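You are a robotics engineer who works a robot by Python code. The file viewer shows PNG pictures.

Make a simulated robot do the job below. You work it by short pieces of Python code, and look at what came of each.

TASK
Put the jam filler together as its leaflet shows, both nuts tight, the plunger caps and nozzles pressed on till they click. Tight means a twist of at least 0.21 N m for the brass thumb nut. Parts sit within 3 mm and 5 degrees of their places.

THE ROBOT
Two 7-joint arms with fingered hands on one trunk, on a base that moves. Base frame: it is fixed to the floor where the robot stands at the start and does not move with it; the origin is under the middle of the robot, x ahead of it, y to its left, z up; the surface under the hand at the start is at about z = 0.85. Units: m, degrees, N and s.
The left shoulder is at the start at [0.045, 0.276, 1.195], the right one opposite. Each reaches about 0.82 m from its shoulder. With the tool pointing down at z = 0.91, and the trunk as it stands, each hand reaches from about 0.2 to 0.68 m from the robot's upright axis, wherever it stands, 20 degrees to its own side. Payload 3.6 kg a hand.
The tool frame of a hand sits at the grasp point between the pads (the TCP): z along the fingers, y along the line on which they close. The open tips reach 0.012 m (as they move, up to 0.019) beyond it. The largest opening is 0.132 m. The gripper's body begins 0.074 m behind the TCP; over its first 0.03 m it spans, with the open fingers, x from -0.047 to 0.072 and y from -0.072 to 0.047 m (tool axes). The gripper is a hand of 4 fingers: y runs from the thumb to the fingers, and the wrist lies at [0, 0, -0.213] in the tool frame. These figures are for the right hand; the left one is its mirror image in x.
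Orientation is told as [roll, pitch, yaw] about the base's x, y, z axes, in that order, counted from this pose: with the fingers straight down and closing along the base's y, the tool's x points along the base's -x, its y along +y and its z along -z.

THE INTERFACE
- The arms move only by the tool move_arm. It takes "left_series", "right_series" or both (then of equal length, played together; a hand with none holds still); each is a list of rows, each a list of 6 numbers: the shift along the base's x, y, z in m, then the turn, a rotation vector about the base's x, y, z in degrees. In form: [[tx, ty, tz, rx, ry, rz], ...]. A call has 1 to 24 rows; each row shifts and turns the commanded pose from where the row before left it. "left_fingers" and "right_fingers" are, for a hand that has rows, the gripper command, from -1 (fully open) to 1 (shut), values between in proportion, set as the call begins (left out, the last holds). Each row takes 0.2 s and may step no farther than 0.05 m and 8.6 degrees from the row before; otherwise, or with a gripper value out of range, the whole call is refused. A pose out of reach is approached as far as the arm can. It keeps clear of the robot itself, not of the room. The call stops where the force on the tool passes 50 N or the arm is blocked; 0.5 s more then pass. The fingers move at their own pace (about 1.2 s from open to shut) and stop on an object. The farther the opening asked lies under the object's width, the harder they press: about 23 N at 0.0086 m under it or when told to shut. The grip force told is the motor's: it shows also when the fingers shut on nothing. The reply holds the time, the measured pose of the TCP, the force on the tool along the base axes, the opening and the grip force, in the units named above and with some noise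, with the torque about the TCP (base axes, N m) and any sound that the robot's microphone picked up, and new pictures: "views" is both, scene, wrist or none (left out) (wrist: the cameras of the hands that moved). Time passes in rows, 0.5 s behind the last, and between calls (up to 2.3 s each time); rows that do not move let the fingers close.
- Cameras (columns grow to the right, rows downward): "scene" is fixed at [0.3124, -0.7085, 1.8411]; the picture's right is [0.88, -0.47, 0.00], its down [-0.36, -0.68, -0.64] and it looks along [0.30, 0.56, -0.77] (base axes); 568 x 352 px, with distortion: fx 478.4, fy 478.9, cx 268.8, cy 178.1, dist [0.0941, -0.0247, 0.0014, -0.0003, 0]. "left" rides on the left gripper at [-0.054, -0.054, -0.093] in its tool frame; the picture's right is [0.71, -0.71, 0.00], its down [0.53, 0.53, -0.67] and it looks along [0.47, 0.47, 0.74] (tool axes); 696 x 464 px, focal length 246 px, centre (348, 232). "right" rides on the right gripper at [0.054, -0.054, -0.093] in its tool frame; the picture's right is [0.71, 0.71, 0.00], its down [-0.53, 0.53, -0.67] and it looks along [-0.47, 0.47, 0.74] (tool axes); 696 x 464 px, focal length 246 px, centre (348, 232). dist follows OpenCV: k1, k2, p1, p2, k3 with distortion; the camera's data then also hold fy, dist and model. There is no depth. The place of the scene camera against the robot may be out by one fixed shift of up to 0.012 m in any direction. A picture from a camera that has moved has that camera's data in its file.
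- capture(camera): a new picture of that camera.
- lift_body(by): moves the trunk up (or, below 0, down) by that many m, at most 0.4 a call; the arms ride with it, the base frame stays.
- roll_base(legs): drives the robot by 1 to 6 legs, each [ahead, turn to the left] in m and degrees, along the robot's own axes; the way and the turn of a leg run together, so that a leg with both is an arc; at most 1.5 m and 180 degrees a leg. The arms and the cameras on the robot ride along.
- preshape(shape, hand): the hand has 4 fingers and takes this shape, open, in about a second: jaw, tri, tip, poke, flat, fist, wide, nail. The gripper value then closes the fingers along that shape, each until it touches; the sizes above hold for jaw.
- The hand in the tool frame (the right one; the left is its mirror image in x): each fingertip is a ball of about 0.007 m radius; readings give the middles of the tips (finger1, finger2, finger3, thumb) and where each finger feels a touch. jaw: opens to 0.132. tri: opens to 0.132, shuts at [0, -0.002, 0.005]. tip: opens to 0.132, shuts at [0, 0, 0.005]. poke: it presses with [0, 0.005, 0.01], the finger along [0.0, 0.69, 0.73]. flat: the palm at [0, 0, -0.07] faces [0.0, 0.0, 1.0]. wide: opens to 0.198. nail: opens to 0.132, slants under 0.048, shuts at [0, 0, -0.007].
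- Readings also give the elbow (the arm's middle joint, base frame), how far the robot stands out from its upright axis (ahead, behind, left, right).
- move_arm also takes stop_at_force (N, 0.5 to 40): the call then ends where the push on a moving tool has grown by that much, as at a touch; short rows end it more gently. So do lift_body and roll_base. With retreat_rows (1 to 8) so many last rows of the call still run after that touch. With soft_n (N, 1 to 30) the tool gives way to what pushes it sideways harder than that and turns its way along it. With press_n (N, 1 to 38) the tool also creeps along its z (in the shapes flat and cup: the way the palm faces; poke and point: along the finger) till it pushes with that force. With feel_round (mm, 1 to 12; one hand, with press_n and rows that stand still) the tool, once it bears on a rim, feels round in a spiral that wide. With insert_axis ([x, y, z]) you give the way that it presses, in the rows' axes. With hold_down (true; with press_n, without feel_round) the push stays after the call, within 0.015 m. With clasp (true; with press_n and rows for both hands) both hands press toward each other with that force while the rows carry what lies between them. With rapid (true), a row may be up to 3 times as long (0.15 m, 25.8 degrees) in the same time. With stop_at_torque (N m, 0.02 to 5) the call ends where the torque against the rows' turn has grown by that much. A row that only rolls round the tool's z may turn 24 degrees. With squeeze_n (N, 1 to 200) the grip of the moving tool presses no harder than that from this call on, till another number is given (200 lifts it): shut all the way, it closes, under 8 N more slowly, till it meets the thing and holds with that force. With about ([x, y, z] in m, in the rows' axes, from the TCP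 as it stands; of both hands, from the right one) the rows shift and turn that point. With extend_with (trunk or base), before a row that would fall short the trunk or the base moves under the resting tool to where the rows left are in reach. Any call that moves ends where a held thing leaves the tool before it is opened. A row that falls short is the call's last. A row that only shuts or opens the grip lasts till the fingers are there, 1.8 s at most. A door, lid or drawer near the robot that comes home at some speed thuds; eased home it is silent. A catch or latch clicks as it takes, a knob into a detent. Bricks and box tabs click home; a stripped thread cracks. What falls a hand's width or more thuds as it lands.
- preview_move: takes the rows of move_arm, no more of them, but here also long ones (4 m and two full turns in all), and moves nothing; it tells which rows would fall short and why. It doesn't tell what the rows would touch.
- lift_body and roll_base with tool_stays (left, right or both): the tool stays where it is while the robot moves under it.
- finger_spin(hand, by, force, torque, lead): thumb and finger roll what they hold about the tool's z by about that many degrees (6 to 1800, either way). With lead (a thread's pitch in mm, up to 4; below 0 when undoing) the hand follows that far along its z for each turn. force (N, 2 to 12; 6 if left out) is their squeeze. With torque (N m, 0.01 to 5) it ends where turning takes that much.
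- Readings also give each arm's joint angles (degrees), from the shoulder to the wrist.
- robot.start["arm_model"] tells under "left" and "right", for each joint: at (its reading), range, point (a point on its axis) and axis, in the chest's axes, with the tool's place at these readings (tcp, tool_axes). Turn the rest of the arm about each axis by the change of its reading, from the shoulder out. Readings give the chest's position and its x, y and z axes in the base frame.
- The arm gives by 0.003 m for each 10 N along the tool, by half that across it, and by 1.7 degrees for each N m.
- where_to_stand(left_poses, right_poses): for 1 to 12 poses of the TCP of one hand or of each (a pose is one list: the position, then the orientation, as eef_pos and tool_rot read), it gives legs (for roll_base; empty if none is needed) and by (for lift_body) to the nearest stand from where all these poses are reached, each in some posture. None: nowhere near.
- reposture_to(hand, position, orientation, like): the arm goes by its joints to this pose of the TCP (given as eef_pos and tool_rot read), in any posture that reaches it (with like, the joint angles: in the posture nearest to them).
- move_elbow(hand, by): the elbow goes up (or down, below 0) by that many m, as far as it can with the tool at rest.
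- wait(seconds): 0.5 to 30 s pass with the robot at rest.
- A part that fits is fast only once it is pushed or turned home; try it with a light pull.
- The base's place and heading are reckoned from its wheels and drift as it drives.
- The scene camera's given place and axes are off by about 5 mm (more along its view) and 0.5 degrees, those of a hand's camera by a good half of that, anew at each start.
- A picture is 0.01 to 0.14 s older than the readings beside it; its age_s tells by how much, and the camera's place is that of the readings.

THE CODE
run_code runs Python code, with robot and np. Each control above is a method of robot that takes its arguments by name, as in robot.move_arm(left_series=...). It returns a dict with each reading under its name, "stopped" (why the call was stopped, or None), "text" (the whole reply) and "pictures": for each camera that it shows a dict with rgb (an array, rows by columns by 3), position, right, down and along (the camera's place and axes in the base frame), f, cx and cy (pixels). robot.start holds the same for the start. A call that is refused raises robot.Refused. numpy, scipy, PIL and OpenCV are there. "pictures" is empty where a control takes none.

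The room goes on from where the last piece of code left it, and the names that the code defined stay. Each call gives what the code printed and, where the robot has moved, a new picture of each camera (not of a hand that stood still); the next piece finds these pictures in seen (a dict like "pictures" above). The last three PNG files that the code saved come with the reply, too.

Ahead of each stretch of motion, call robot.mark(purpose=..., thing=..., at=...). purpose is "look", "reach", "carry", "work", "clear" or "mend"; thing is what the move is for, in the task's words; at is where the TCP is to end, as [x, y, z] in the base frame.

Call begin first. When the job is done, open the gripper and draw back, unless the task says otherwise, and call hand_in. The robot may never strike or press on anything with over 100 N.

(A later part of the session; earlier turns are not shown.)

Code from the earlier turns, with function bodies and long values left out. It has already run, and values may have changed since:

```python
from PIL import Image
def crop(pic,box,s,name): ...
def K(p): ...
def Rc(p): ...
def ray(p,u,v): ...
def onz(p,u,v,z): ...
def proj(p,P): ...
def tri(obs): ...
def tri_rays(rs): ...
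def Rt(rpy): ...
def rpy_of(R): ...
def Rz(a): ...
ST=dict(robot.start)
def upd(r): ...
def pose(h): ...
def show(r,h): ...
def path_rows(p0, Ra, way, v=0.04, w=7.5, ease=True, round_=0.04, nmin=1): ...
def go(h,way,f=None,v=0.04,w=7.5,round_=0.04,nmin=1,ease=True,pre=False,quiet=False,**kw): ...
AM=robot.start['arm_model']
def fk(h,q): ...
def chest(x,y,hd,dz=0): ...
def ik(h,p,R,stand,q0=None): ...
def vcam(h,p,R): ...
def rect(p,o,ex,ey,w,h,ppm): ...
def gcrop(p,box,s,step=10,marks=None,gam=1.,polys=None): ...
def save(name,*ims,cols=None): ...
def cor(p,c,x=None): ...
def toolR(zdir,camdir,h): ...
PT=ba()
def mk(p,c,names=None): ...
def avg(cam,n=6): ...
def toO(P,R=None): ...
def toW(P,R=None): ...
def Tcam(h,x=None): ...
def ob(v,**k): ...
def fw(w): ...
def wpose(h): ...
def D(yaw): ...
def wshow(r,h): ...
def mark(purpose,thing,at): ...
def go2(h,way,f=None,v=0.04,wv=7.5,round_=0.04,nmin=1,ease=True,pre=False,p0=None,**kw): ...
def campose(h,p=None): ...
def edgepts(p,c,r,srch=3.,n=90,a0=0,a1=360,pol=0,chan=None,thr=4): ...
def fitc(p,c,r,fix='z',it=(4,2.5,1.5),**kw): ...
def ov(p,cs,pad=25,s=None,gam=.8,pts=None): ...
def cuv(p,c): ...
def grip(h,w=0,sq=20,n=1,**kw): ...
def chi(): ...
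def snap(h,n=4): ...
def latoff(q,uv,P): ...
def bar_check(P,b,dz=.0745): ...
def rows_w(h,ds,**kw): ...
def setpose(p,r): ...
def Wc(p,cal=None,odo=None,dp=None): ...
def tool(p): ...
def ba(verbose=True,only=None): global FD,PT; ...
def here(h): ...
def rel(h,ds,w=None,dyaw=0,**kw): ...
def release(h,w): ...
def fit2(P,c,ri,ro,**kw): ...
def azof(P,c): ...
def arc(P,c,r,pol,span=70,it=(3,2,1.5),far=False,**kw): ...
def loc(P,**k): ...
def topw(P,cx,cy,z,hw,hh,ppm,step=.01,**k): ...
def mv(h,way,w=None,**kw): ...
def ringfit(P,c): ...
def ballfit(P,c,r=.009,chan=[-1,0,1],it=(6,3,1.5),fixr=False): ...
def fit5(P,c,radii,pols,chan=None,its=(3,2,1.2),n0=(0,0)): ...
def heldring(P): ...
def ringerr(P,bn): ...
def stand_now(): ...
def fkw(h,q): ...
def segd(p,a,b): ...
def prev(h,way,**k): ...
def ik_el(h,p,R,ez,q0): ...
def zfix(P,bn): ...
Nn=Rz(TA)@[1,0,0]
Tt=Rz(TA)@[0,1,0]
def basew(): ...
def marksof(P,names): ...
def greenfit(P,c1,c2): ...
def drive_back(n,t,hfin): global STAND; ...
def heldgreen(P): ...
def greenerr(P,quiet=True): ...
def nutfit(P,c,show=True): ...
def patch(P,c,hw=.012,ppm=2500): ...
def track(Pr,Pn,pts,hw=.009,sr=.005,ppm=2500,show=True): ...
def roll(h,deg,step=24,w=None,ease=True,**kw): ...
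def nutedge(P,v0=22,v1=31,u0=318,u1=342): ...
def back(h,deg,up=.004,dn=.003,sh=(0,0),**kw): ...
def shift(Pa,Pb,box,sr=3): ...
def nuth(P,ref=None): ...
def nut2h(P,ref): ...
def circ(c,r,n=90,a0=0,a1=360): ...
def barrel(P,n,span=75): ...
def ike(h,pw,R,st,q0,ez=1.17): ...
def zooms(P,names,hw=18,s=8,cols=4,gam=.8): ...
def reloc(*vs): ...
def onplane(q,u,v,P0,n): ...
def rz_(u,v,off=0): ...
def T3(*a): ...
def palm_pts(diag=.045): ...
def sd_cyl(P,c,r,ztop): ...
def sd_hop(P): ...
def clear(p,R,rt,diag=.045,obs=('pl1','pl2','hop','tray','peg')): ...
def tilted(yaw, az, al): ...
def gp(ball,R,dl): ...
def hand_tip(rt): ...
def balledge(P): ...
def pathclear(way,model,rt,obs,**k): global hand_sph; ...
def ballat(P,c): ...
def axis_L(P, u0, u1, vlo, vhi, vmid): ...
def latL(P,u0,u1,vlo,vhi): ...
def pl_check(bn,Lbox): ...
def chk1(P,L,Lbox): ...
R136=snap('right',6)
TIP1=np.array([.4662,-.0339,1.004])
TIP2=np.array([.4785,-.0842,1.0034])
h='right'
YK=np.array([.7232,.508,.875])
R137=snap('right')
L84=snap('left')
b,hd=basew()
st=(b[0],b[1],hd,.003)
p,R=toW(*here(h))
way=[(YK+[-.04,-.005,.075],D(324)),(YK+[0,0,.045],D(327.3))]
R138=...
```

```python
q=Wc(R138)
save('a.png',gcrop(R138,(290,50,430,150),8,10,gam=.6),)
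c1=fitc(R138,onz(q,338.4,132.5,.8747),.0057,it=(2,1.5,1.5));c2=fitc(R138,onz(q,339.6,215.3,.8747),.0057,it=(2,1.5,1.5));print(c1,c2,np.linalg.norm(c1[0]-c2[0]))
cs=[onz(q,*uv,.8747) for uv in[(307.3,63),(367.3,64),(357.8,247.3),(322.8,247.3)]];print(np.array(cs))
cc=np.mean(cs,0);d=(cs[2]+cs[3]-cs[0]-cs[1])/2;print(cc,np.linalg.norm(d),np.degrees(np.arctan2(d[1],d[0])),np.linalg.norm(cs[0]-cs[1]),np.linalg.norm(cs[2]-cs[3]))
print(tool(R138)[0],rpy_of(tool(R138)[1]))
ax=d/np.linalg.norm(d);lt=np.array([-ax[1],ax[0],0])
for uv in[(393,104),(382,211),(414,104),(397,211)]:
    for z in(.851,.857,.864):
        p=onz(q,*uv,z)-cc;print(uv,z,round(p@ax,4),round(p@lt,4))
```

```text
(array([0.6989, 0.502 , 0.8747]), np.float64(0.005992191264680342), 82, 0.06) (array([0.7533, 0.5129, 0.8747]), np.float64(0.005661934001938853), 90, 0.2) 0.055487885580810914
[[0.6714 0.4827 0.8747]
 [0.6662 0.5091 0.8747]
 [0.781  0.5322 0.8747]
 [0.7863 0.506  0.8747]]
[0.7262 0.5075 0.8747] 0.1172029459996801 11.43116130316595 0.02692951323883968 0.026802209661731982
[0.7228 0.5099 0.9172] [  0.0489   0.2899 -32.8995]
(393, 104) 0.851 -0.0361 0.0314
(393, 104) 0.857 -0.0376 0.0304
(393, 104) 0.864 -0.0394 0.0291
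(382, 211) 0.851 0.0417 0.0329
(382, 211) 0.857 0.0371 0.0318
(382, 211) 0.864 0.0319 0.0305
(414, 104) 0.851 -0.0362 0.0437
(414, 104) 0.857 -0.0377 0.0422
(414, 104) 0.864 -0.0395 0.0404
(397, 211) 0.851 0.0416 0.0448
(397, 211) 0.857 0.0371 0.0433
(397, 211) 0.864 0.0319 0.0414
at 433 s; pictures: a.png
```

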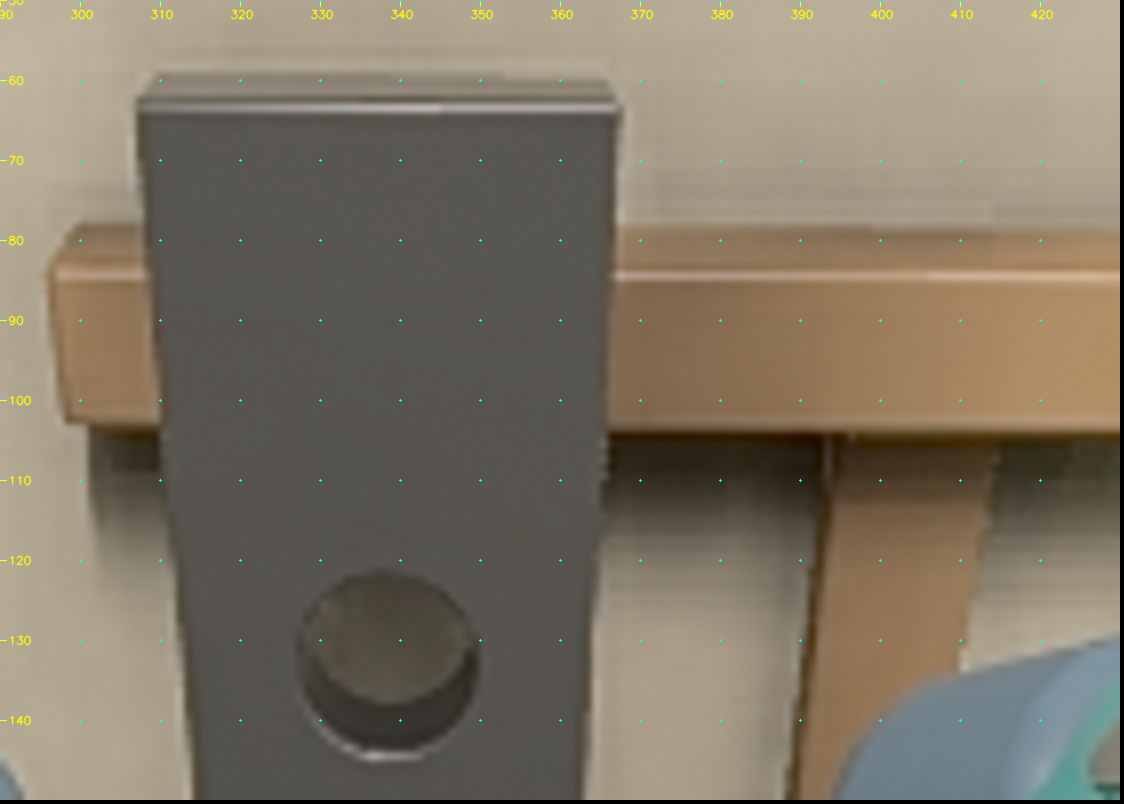

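```python
YK=np.array([.7262,.5075,.8752])
mark('reach','black yoke',YK)
r=mv(h,[(YK+[0,0,.02],D(326.4)),(YK,D(326.4))],round_=.01,v=.02,stop_at_force=4)
R139=snap('right');q=Wc(R139)
c1=fitc(R139,c1[0],.0058,it=(5,3,1.5));c2=fitc(R139,c2[0],.0058,it=(5,3,1.5));print(c1,c2,np.linalg.norm(c1[0]-c2[0]),(c1[0]+c2[0])/2,tool(R139)[0])
save('a.png',gcrop(R139,(240,60,450,330),4,20,gam=.6,polys=[proj(q,circ(c[0],c[1])) for c in(c1,c2)]))
```

```text
t=435.3 stop: None | W [0.7262 0.5051 0.8761] [  0.   -0.2 -33.5] F [-0.7, 0.7, 0.1] M [0.02, -0.03, -0.03] w 0.0644 g 0.0
(array([0.6984, 0.5016, 0.8747]), np.float64(0.005897641830657448), 84, 0.05) (array([0.7521, 0.5125, 0.8747]), np.float64(0.005704392844542334), 90, 0.14) 0.054862165734032305 [0.7252 0.5071 0.8747] [0.726  0.5049 0.8758]
at 435 s; pictures: scene, right, a.png
```

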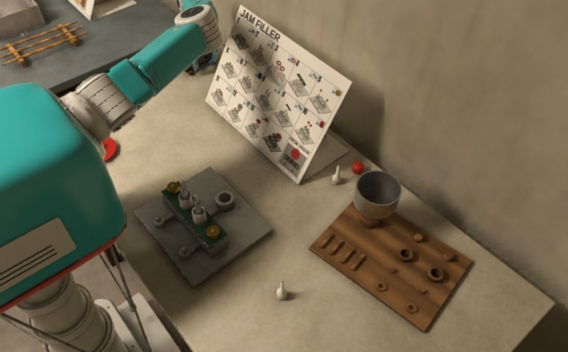

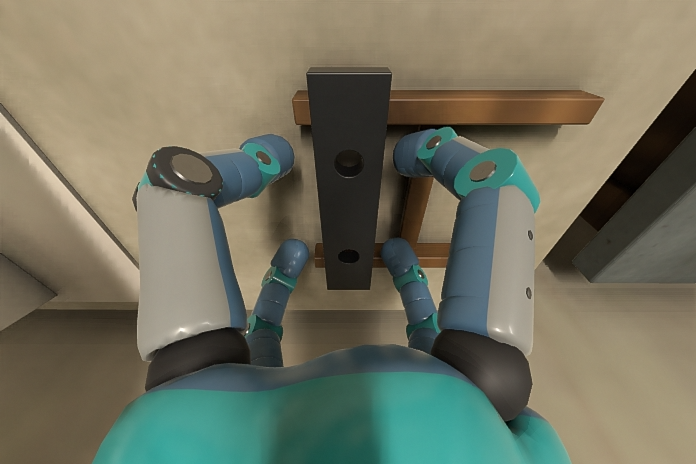

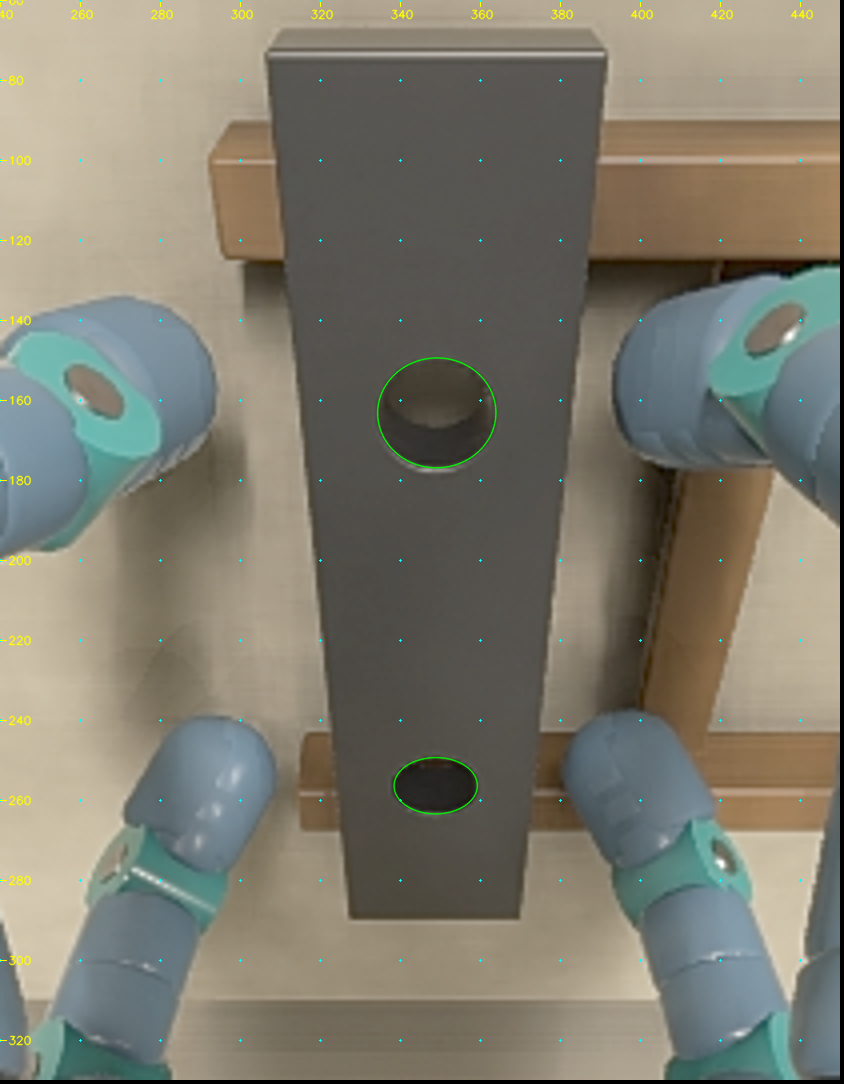

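```python
r=rows_w(h,[[-.0005,.0019,-.0014]])
r=grip(h,0,14,n=2)
R140=snap('right');print(ST['right_fingertips'])
Image.fromarray(R140['rgb']).save('a.png')
```

```text
t=435.9 stop: None | W [0.726  0.5061 0.8757] [  0.   -0.1 -33.5] F [-0.1, 0.9, -1.0] M [0.03, 0.01, 0.02] w 0.0644 g 0.1
t=437.6 stop: None | W [0.7262 0.5061 0.8754] [  0.   -0.1 -33.5] F [-0.5, -0.3, 0.0] M [0.01, 0.0, 0.0] w 0.0414 g 13.8
    right_touch [[0.022, -0.0028, 0.0035], [-0.0028, 0.0224, 0.0039], [-0.0229, 0.0026, 0.0042], [0.0037, -0.0239, 0.004]]
[[0.0256, 0.0004, 0.0037], [0.0002, 0.025, 0.0043], [-0.0261, -0.0003, 0.0034], [0.0008, -0.0249, 0.0044]]
at 438 s; pictures: scene, right, a.png
```

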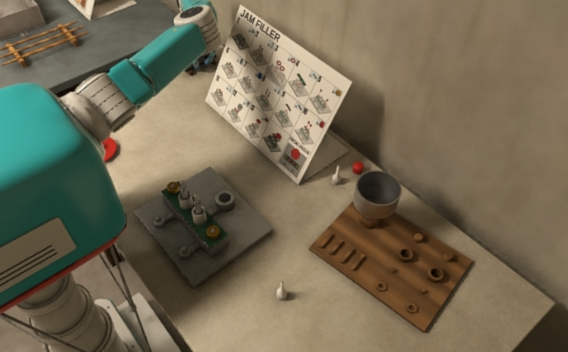

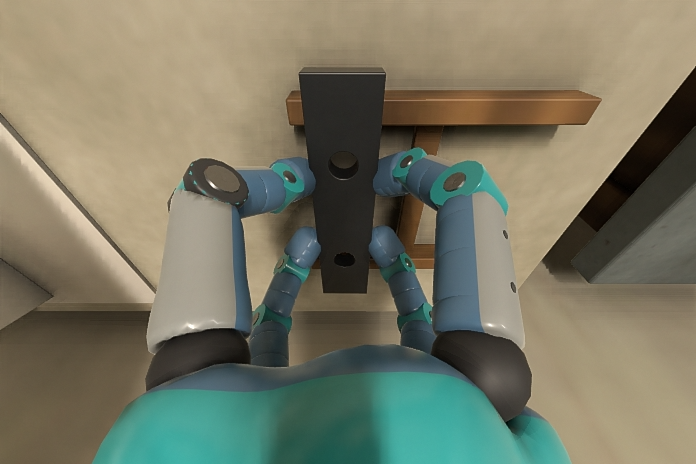

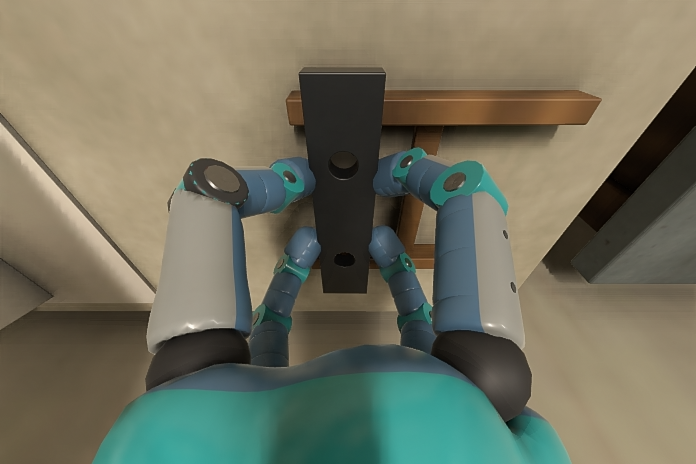

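```python
b,hd=basew()
pc=b+Rz(hd)@[.4166,-.049,0];pc[2]=1.048;yc=hd+193.7;print(pc,yc)
p,R=toW(*here(h))
way=[(p+[0,0,.07],D(326.4)),(pc*.5+p*.5+[0,0,.06],D(310)),(pc,D(yc))]
if mv(h,way,pre=True):
    mark('carry','black yoke',(TIP1+TIP2)/2+[0,0,.04])
    r=mv(h,way);print(ST['right_joint angles'],ST['right_elbow'])
```

```text
[0.0796 0.4096 1.048 ] 294.2482307463858
20 rows; every row is in reach
t=442.1 stop: None | W [0.0784 0.4089 1.0477] [  0.2  -0.2 -65.6] F [-0.4, 0.3, -1.0] M [-0.02, 0.02, 0.03] w 0.0408 g 14.2
    right_touch [[0.0218, -0.0017, 0.004], [-0.0014, 0.0215, 0.0039], [-0.0223, 0.0033, 0.0039], [0.0029, -0.0215, 0.0039]]
[89.2, 31.7, -62.7, 96.8, -86.2, 99.9, -20.7] [0.3438, 0.4114, 1.2137]
at 442 s; pictures: scene, right
```

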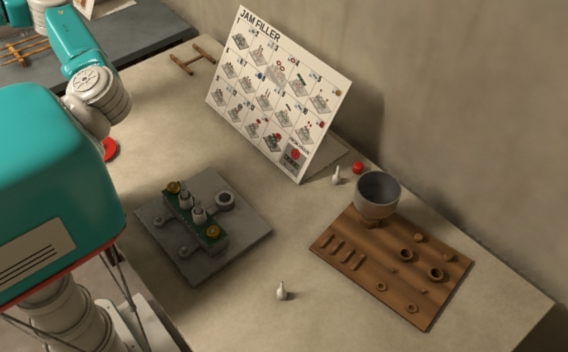

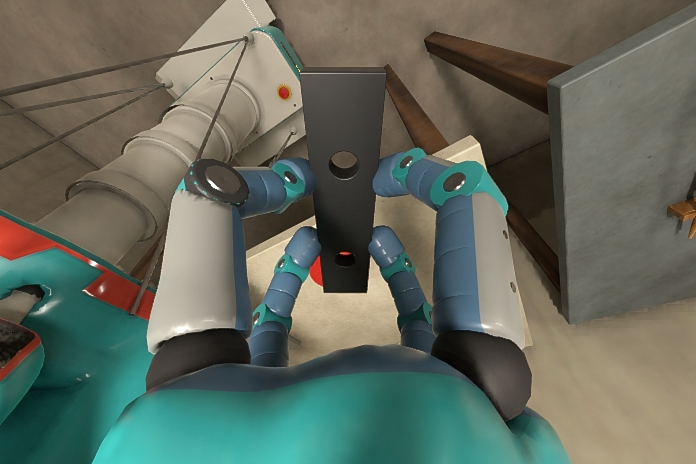

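```python
r=drive_back(.113,-.347,43.)
wshow(r,h)
R141=snap('right');L85=snap('left')
save('a.png',*zooms(R141,['studL','spigL','sock','noz1']),*zooms(L85,['studL','spigL','spigR','pFL']),cols=4)
```

```text
[[-0.31442936233171803, 4.443984646753023], [0, -60.77668175797922]]
None [0.1614, -0.2803, 47.0]
[ 0.1466 -0.2844  0.    ] 43.94823074638579 0.08890285570953822 -0.3073388648900676
t=447.6 stop: None | W [ 0.4809 -0.0348  1.0499] [   0.    -0.1 -122.4] F [-0.6, 0.1, 0.0] M [-0.02, 0.0, -0.01] w 0.0408 g 13.9
    right_touch [[0.0233, -0.0022, 0.0042], [-0.002, 0.0219, 0.0048], [-0.022, 0.0025, 0.0038], [0.0034, -0.0226, 0.0039]]
at 448 s; pictures: scene, right, left, a.png
```

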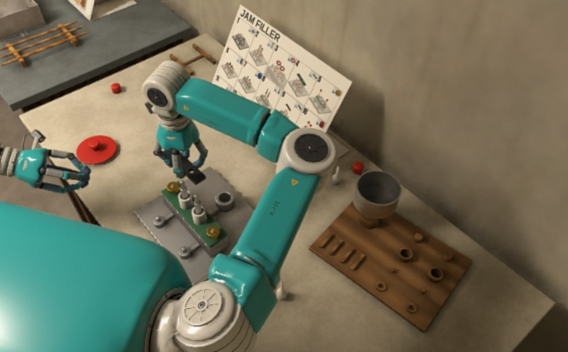

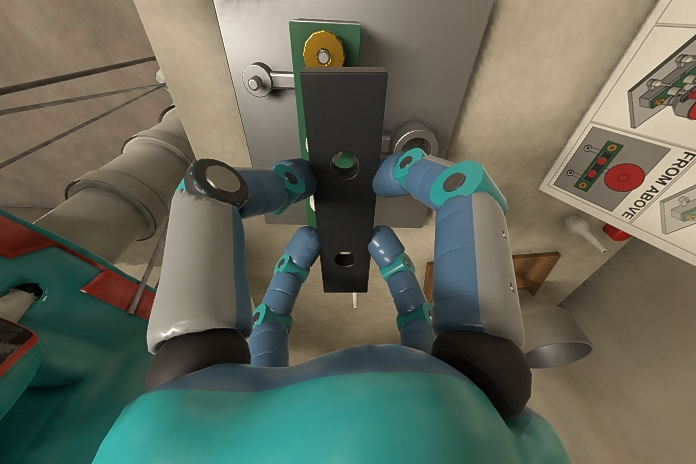

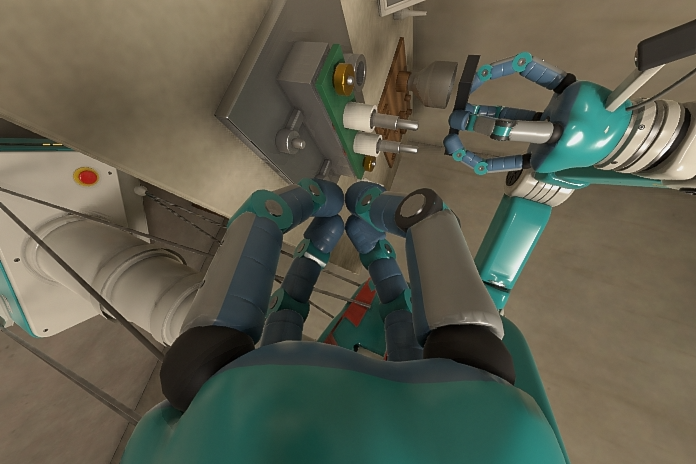

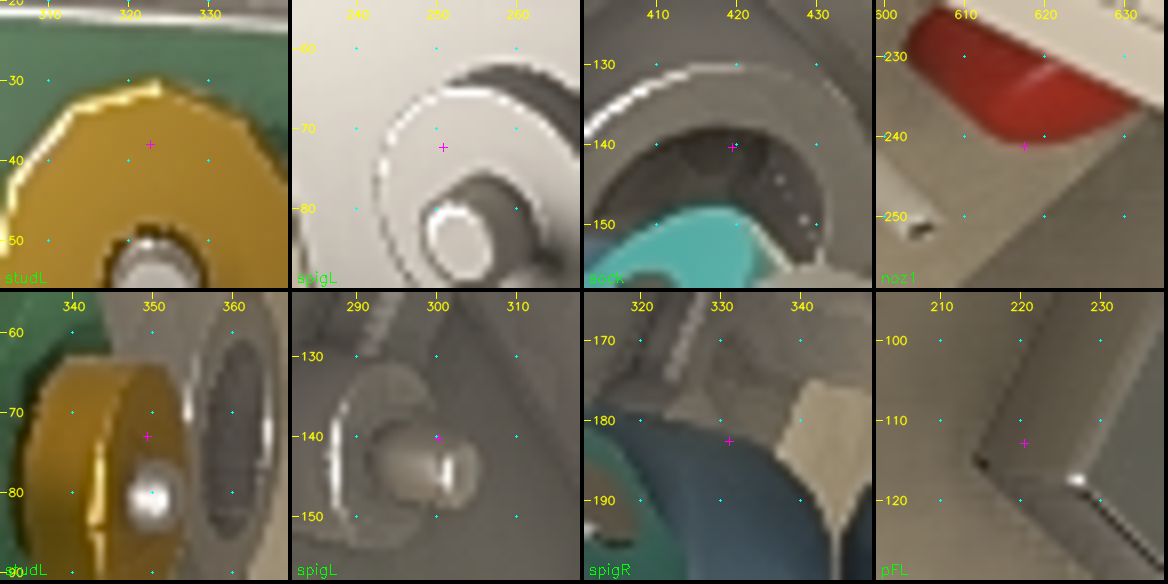

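```python
reloc((R141,dict(studL=(323.3,56),spigL=(252.8,84.5),noz1=(604.5,251.5))),(L85,dict(studL=(351,80.7),spigL=(303,144.3),pFL=(227,117.5),sock=(360.3,73.3))))
b,hd=basew();print(b,hd,b@Nn,b@Tt)
save('a.png',gcrop(L85,(335,45,485,185),7,10,gam=.7,marks=proj(Wc(L85),np.array([TIP1,TIP2]))))
p,R=tool(R141);print(p,rpy_of(R))
q=Wc(R141)
for dz in (0,.001,.002):
    c1=fitc(R141,onz(q,344.3,165,p[2]-dz),.0058,it=(2,1.5,1.5));c2=fitc(R141,onz(q,345,259.5,p[2]-dz),.0058,it=(2,1.5,1.5));print(dz,c1,c2,np.linalg.norm(c1[0]-c2[0]))
save('b.png',gcrop(R141,(280,55,410,305),4,20,gam=.6,polys=[proj(q,circ(c[0],c[1])) for c in(c1,c2)]))
```

```text
odo [ 0.0004  0.0041 -0.0533] -> [-0.0014  0.0037 -0.0318] -1.8222481516839075
[ 0.1  0.3 -0.4] {'studL': [0.2, 0.6], 'spigL': [-0.2, -0.5], 'noz1': [0.1, -0.5]}
[-0.1 -0.3  0.5] {'studL': [0.4, -0.3], 'spigL': [-0.1, 0.2], 'pFL': [-0.0, -0.2], 'sock': [-0.2, 0.6]}
[ 0.151  -0.2816  0.    ] 45.17775184831609 0.09370435983322865 -0.30549285294597334
[ 0.4791 -0.0252  1.0491] [  -0.0151   -0.1099 -121.0744]
0 (array([0.4733, 0.0013, 1.0491]), np.float64(0.006070746161373918), 71, 0.14) (array([ 0.4859, -0.0526,  1.0491]), np.float64(0.00558547015554766), 90, 0.17) 0.05528557877175828
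0.001 (array([0.4734, 0.0008, 1.0481]), np.float64(0.006136880777081089), 71, 0.15) (array([ 0.4861, -0.0537,  1.0481]), np.float64(0.005647519216196003), 90, 0.17) 0.055892595316083246
0.002 (array([0.4736, 0.0003, 1.0471]), np.float64(0.006205781092854718), 71, 0.15) (array([ 0.4864, -0.0548,  1.0471]), np.float64(0.005708474862138462), 90, 0.17) 0.056509676317945394
at 448 s; pictures: a.png, b.png
```

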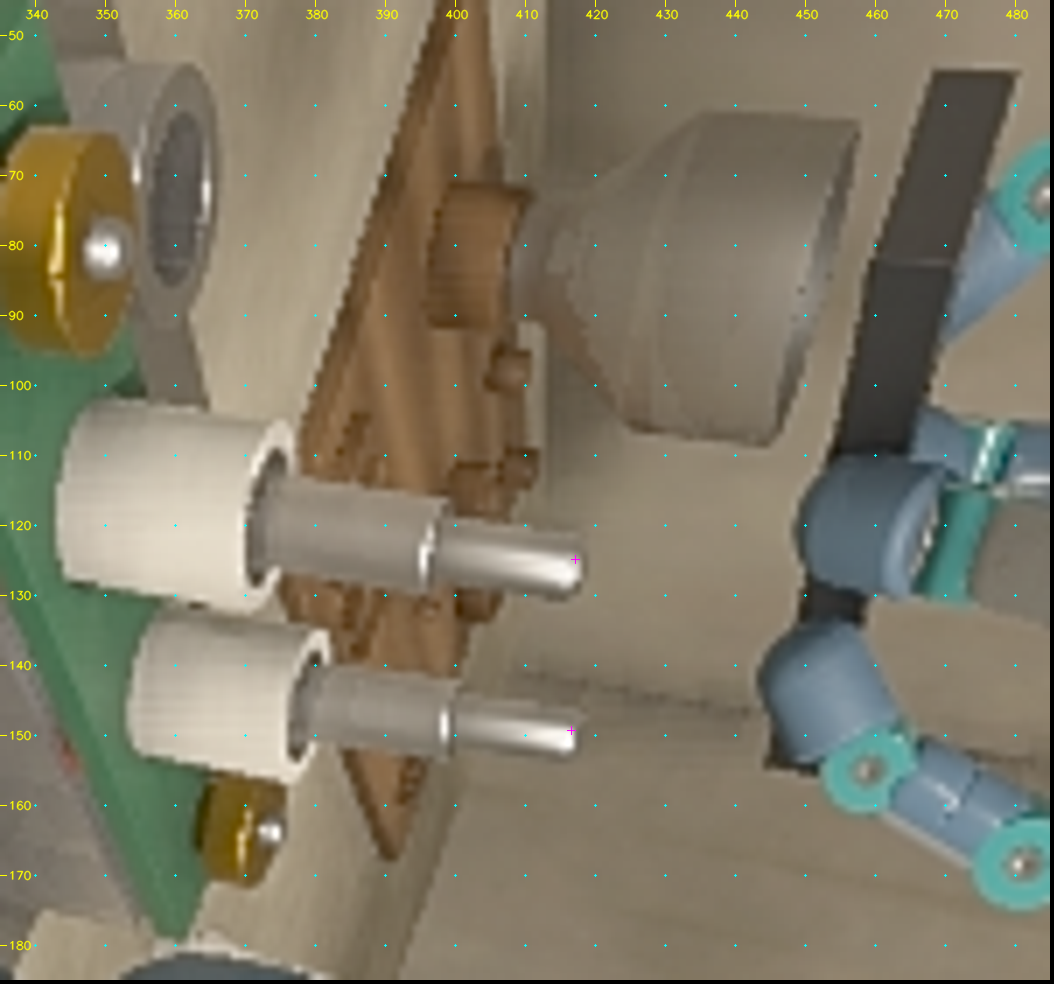

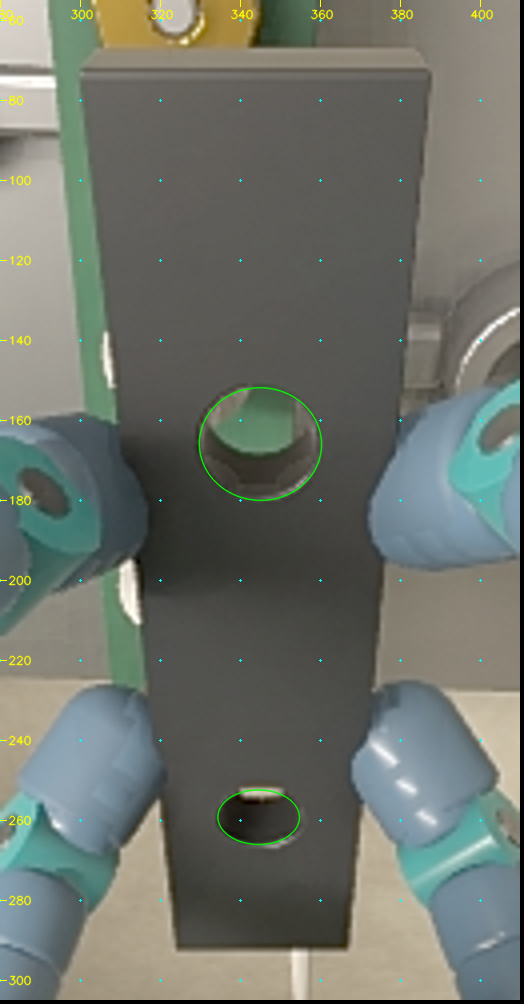

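```python
p,R=tool(R141)
c1=fitc(R141,onz(q,344.3,165,p[2]-.0003),.0058,it=(2,1.5,1.5))[0];c2=fitc(R141,onz(q,345,259.5,p[2]-.0003),.0058,it=(2,1.5,1.5))[0]
h1=R.T@(c1-p);h2=R.T@(c2-p);print(h1,h2)
h1b=h1+[0,0,.01];h2b=h2+[0,0,.01]
d=TIP1-TIP2;azT=np.degrees(np.arctan2(d[1],d[0]));d=c1-c2;azY=np.degrees(np.arctan2(d[1],d[0]));yawY=rpy_of(R)[2]+360+azT-azY;print(azT,azY,yawY)
RY=tilted(yawY,azT,4);pY=TIP1+[0,0,.008]-RY@h1b;print(pY,pY+RY@h1b,pY+RY@h2b)
way=[(pY+[0,0,.012],RY),(pY,RY)]
if mv(h,way,pre=True,v=.02,round_=.01):
    mark('carry','black yoke',(TIP1+TIP2)/2+[0,0,-.014])
    r=mv(h,way,v=.02,round_=.01)
    R142=snap('right');L86=snap('left')
    Image.fromarray(R142['rgb']).save('a.png')
    save('b.png',gcrop(R142,(310,130,380,200),8,10,gam=.6),gcrop(L86,(385,70,465,180),7,10,gam=.7))
```

```text
[ 0.0196 -0.0185  0.0003] [-0.0202  0.0201  0.0003]
103.74104534242265 103.09947876802785 239.5671514381521
[ 0.4721 -0.0594  1.0241] [ 0.4662 -0.0339  1.012 ] [ 0.4793 -0.0877  1.0158]
4 rows; every row is in reach
t=448.9 stop: None | W [ 0.4721 -0.0615  1.0218] [   2.7   -3.3 -120.6] F [0.3, 0.3, -0.3] M [0.0, -0.02, 0.0] w 0.0408 g 14.1
    right_touch [[0.0225, -0.0021, 0.0042], [-0.002, 0.0221, 0.0052], [-0.0213, 0.0029, 0.0043], [0.0023, -0.0221, 0.0049]]
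at 449 s; pictures: scene, right, a.png, b.png
```

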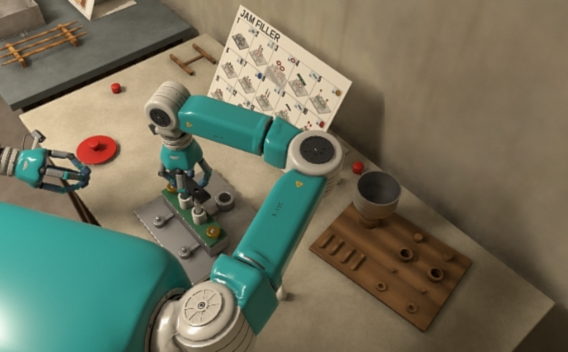

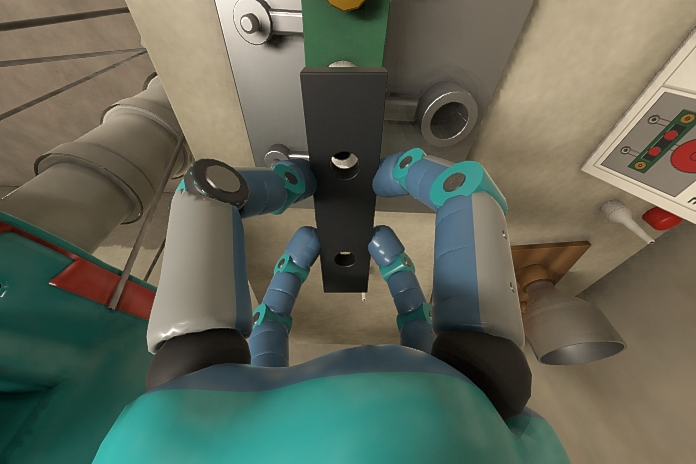

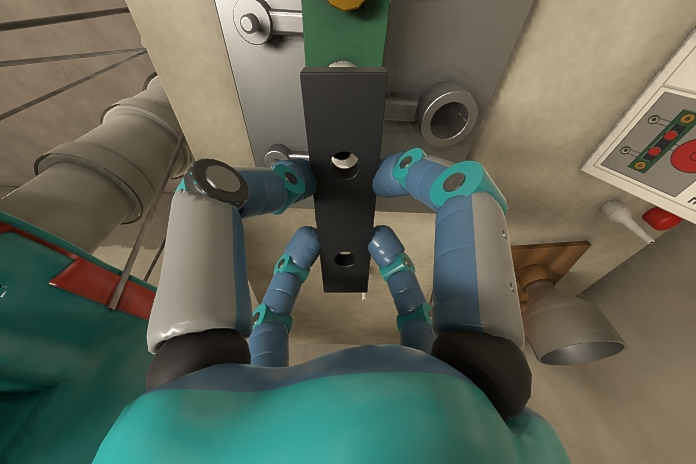

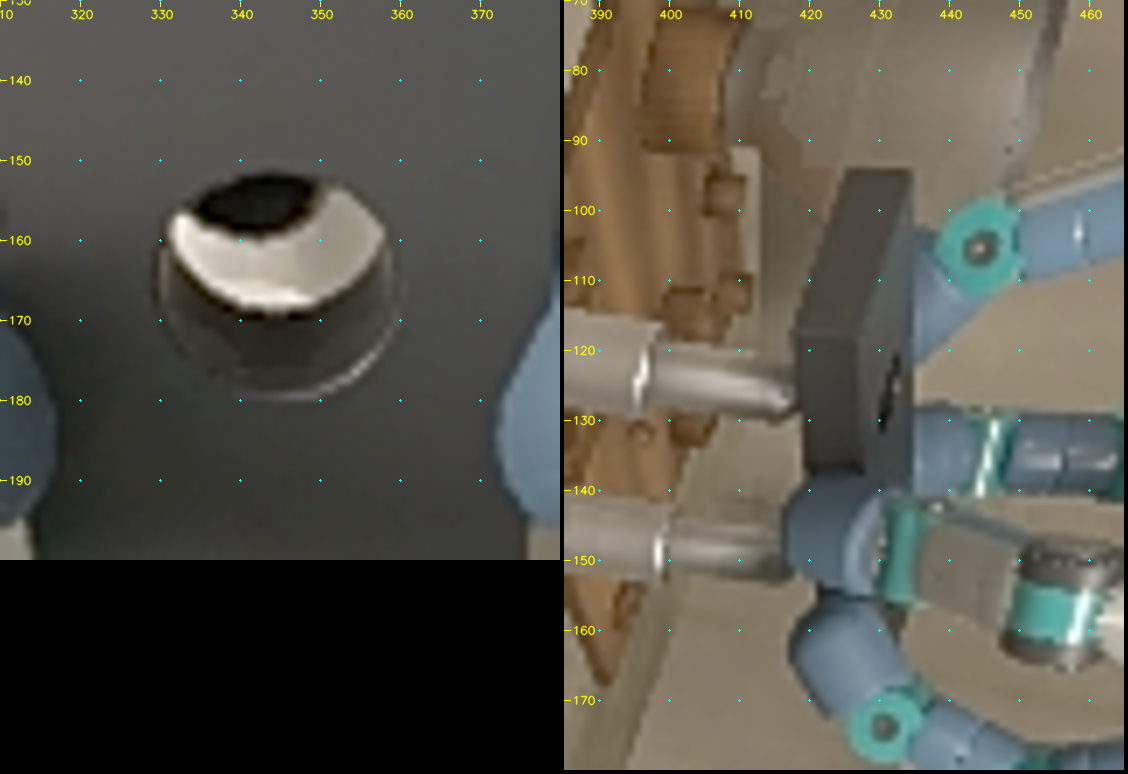

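```python
track(R136,R142,[PT['spigL'],PT['sock'],np.array([.4545,.0,.925])],hw=.012)
q=Wc(R142);p,R=tool(R142);print(p,p+R@h1b,p+R@h2b)
def tcirc(p,R,c,r): 
    a=np.radians(np.linspace(0,360,60));return p+(np.array(c)+np.c_[r*np.cos(a),r*np.sin(a),0*a])@R.T
polys=[proj(q,circ(TIP1,.0046)),proj(q,circ(PT['bt2']+[.001,0,0],.0111)),proj(q,circ(PT['bt2']+[.001,0,0],.0149)),proj(q,tcirc(p,R,h1b,.0058)),proj(q,tcirc(p,R,h1,.0058))]
ql=Wc(L86)
save('b.png',gcrop(R142,(310,130,380,200),8,10,gam=.5,polys=polys),gcrop(L86,(385,90,465,170),7,10,gam=.7,polys=[proj(ql,tcirc(p,R,h1,.0058)),proj(ql,circ(TIP1,.0046)),proj(ql,circ(TIP2,.0046))]))
save('a.png',*zooms(R142,['spigL','sock','spigR','noz1'],hw=30,s=5))
```

```text
track dp [1.2  3.16 0.89] ncc [0.61, 0.62, None] res [ 0.  -0.2  0.1  0.2]
[ 0.4735 -0.0572  1.0218] [ 0.4676 -0.0317  1.0096] [ 0.4806 -0.0855  1.0136]
at 449 s; pictures: b.png, a.png
```

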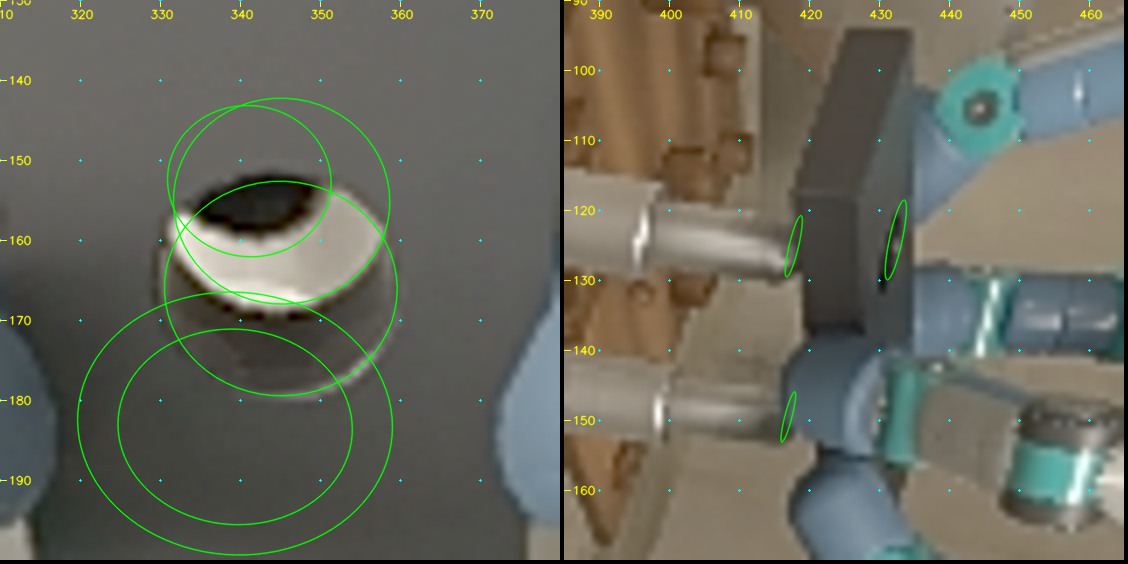

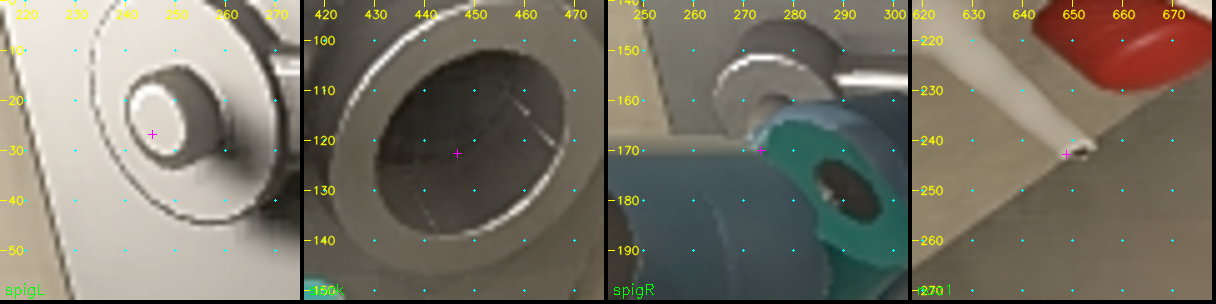

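```python
PT['tip1']=TIP1;PT['tip2']=TIP2
loc(R142,spigL=(246.5,23.5),sock=(449,120.8),tip1=(342.3,150.0))
q=Wc(R142);p,R=tool(R142);print(p,p+R@h1b,p+R@h2b)
print('tip by right cam',[onz(q,342.3,150.0,z) for z in(1.003,1.004,1.005)])
print('L: hole',proj(ql,p+R@h1),'tip',proj(ql,TIP1),proj(ql,TIP2))
# yoke corners in the side picture
cs=[R.T@(onplane(q,*uv,p+R@h1,R[:,2])-p) for uv in[(300.3,72.5),(387.3,72.5)]];print(cs)
polys=[proj(ql,tcirc(p,R,h1,.0058)),proj(ql,circ(TIP1,.0046)),proj(ql,circ(TIP2,.0046)),proj(ql,p+np.array([cs[0],cs[1],cs[1]+[0,0,.01],cs[0]+[0,0,.01],cs[0]])@R.T)]
save('b.png',gcrop(L86,(395,88,445,160),14,10,gam=.7,polys=polys))
```

```text
dp [0.7634 1.2283 0.3402] res [-0.8  0.1 -0.4  0.   0.8 -0.1]
[ 0.473  -0.0591  1.0213] [ 0.4671 -0.0336  1.0091] [ 0.4802 -0.0874  1.013 ]
tip by right cam [array([ 0.466 , -0.0346,  1.003 ]), array([ 0.4659, -0.0341,  1.004 ]), array([ 0.4658, -0.0335,  1.005 ])]
L: hole [[431.5677 125.9624]] tip [[417.827  125.2093]] [[417.0465 149.5711]]
[array([ 0.0325, -0.0508,  0.0003]), array([ 0.0517, -0.0315,  0.0003])]
at 449 s; pictures: b.png
```

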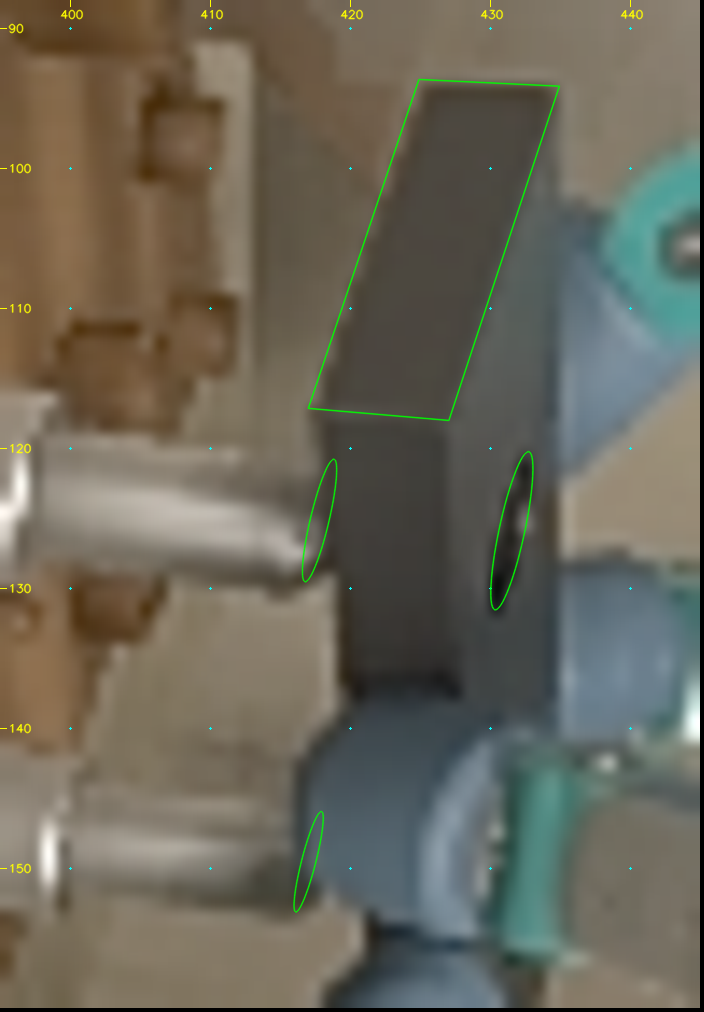

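```python
r=rows_w(h,[[-.001,-.0002,-.002],[0,0,-.0028],[0,0,-.0028]],stop_at_force=2)
R143=snap('right');L87=snap('left')
save('b.png',gcrop(R143,(310,130,380,200),8,10,gam=.5),gcrop(L87,(385,90,465,170),7,10,gam=.7))
save('a.png',*zooms(R143,['spigL','sock'],hw=30,s=6))
print(shift(L85,L87,(385,115,408,132)),shift(L85,L87,(385,138,408,156)))
```

```text
t=449.9 stop: None | W [ 0.4714 -0.0592  1.0156] [   2.6   -3.1 -120.6] F [-0.8, 0.1, -1.2] M [0.0, 0.01, -0.02] w 0.0407 g 13.4
    right_touch [[0.023, -0.002, 0.0036], [-0.0023, 0.0216, 0.0051], [-0.0214, 0.003, 0.0035], [0.0034, -0.0218, 0.0042]]
(array([-0.125, -0.5  ]), 0.878) (array([ 0.  , -0.25]), 0.811)
at 450 s; pictures: scene, right, b.png, a.png
```

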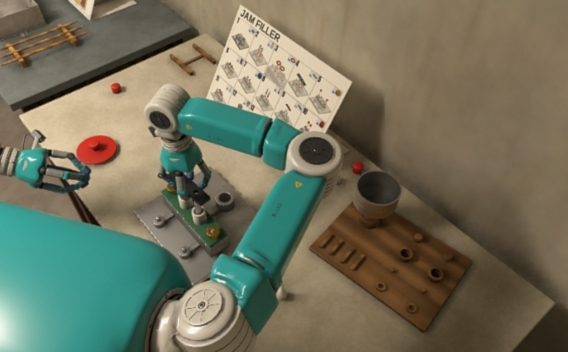

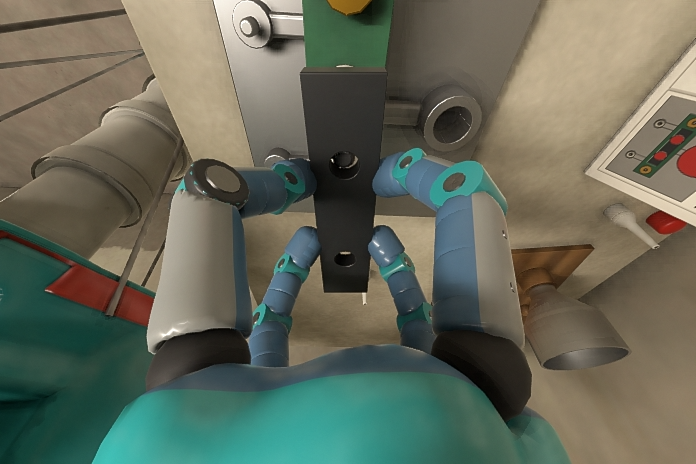

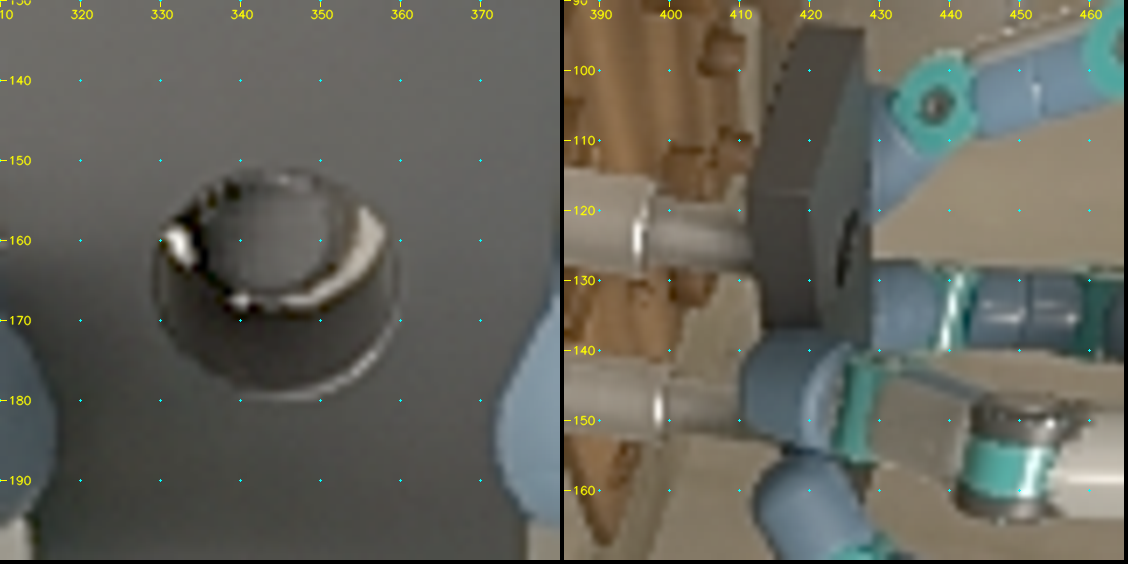

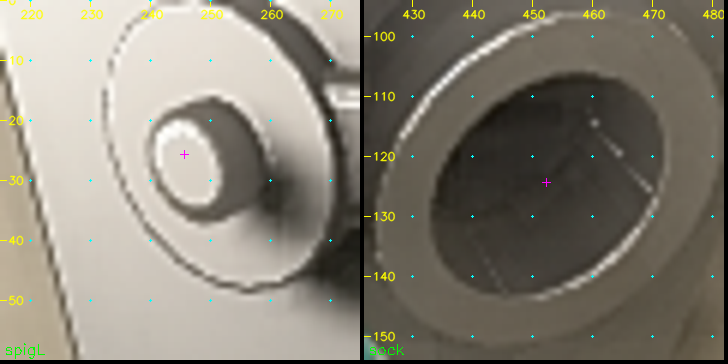

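```python
r=rows_w(h,[[0,0,-.002],[-.0005,.0016,0],[-.0005,.0016,0]],stop_at_force=3)
R144=snap('right');L88=snap('left')
print(shift(L85,L88,(385,115,405,132)),shift(L85,L88,(385,138,405,156)))
print(shift(R143,R144,(236,12,262,40),8),shift(R143,R144,(428,100,476,148),8))
loc(R143,spigL=(246.2,27),sock=(452.7,124.8));print(tool(R143)[0])
s1=shift(R143,R144,(236,12,262,40),8)[0];s2=shift(R143,R144,(428,100,476,148),8)[0]
loc(R144,spigL=tuple(np.array((246.2,27))+s1),sock=tuple(np.array((452.7,124.8))+s2))
p,R=tool(R144);print(p,p+R@h1b,p+R@h2b)
ql=Wc(L88);polys=[proj(ql,tcirc(p,R,h1,.0058)),proj(ql,tcirc(p,R,h2b,.0058)),proj(ql,circ(TIP2,.0046)),proj(ql,p+np.array([cs[0],cs[1],cs[1]+[0,0,.01],cs[0]+[0,0,.01],cs[0]])@R.T)]
save('b.png',gcrop(R144,(310,130,380,280),6,10,gam=.5),gcrop(L88,(380,85,450,170),10,10,gam=.7,polys=polys))
```

```text
t=451.1 stop: None | W [ 0.4706 -0.0564  1.0136] [   2.8   -3.2 -120.6] F [0.2, -1.3, 0.0] M [0.03, -0.02, -0.01] w 0.0406 g 13.9
    right_touch [[0.0223, -0.0022, 0.0042], [-0.0025, 0.0221, 0.0052], [-0.0217, 0.0032, 0.0044], [0.0026, -0.0215, 0.0034]]
(array([-0.125, -2.75 ]), 0.833) (array([ 0.   , -0.125]), 0.835)
(array([0.5  , 7.875]), 0.98) (array([-0.875,  5.75 ]), 0.946)
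dp [-0.3587  0.3946 -0.0838] res [ 0.1 -0.2 -0.1  0.3]
[ 0.471  -0.0589  1.0151]
dp [-0.5515  1.3581 -0.0499] res [ 0.  -0.2 -0.   0.1]
[ 0.47   -0.055   1.0129] [ 0.4642 -0.0295  1.0007] [ 0.4772 -0.0833  1.0046]
at 451 s; pictures: scene, right, b.png
```

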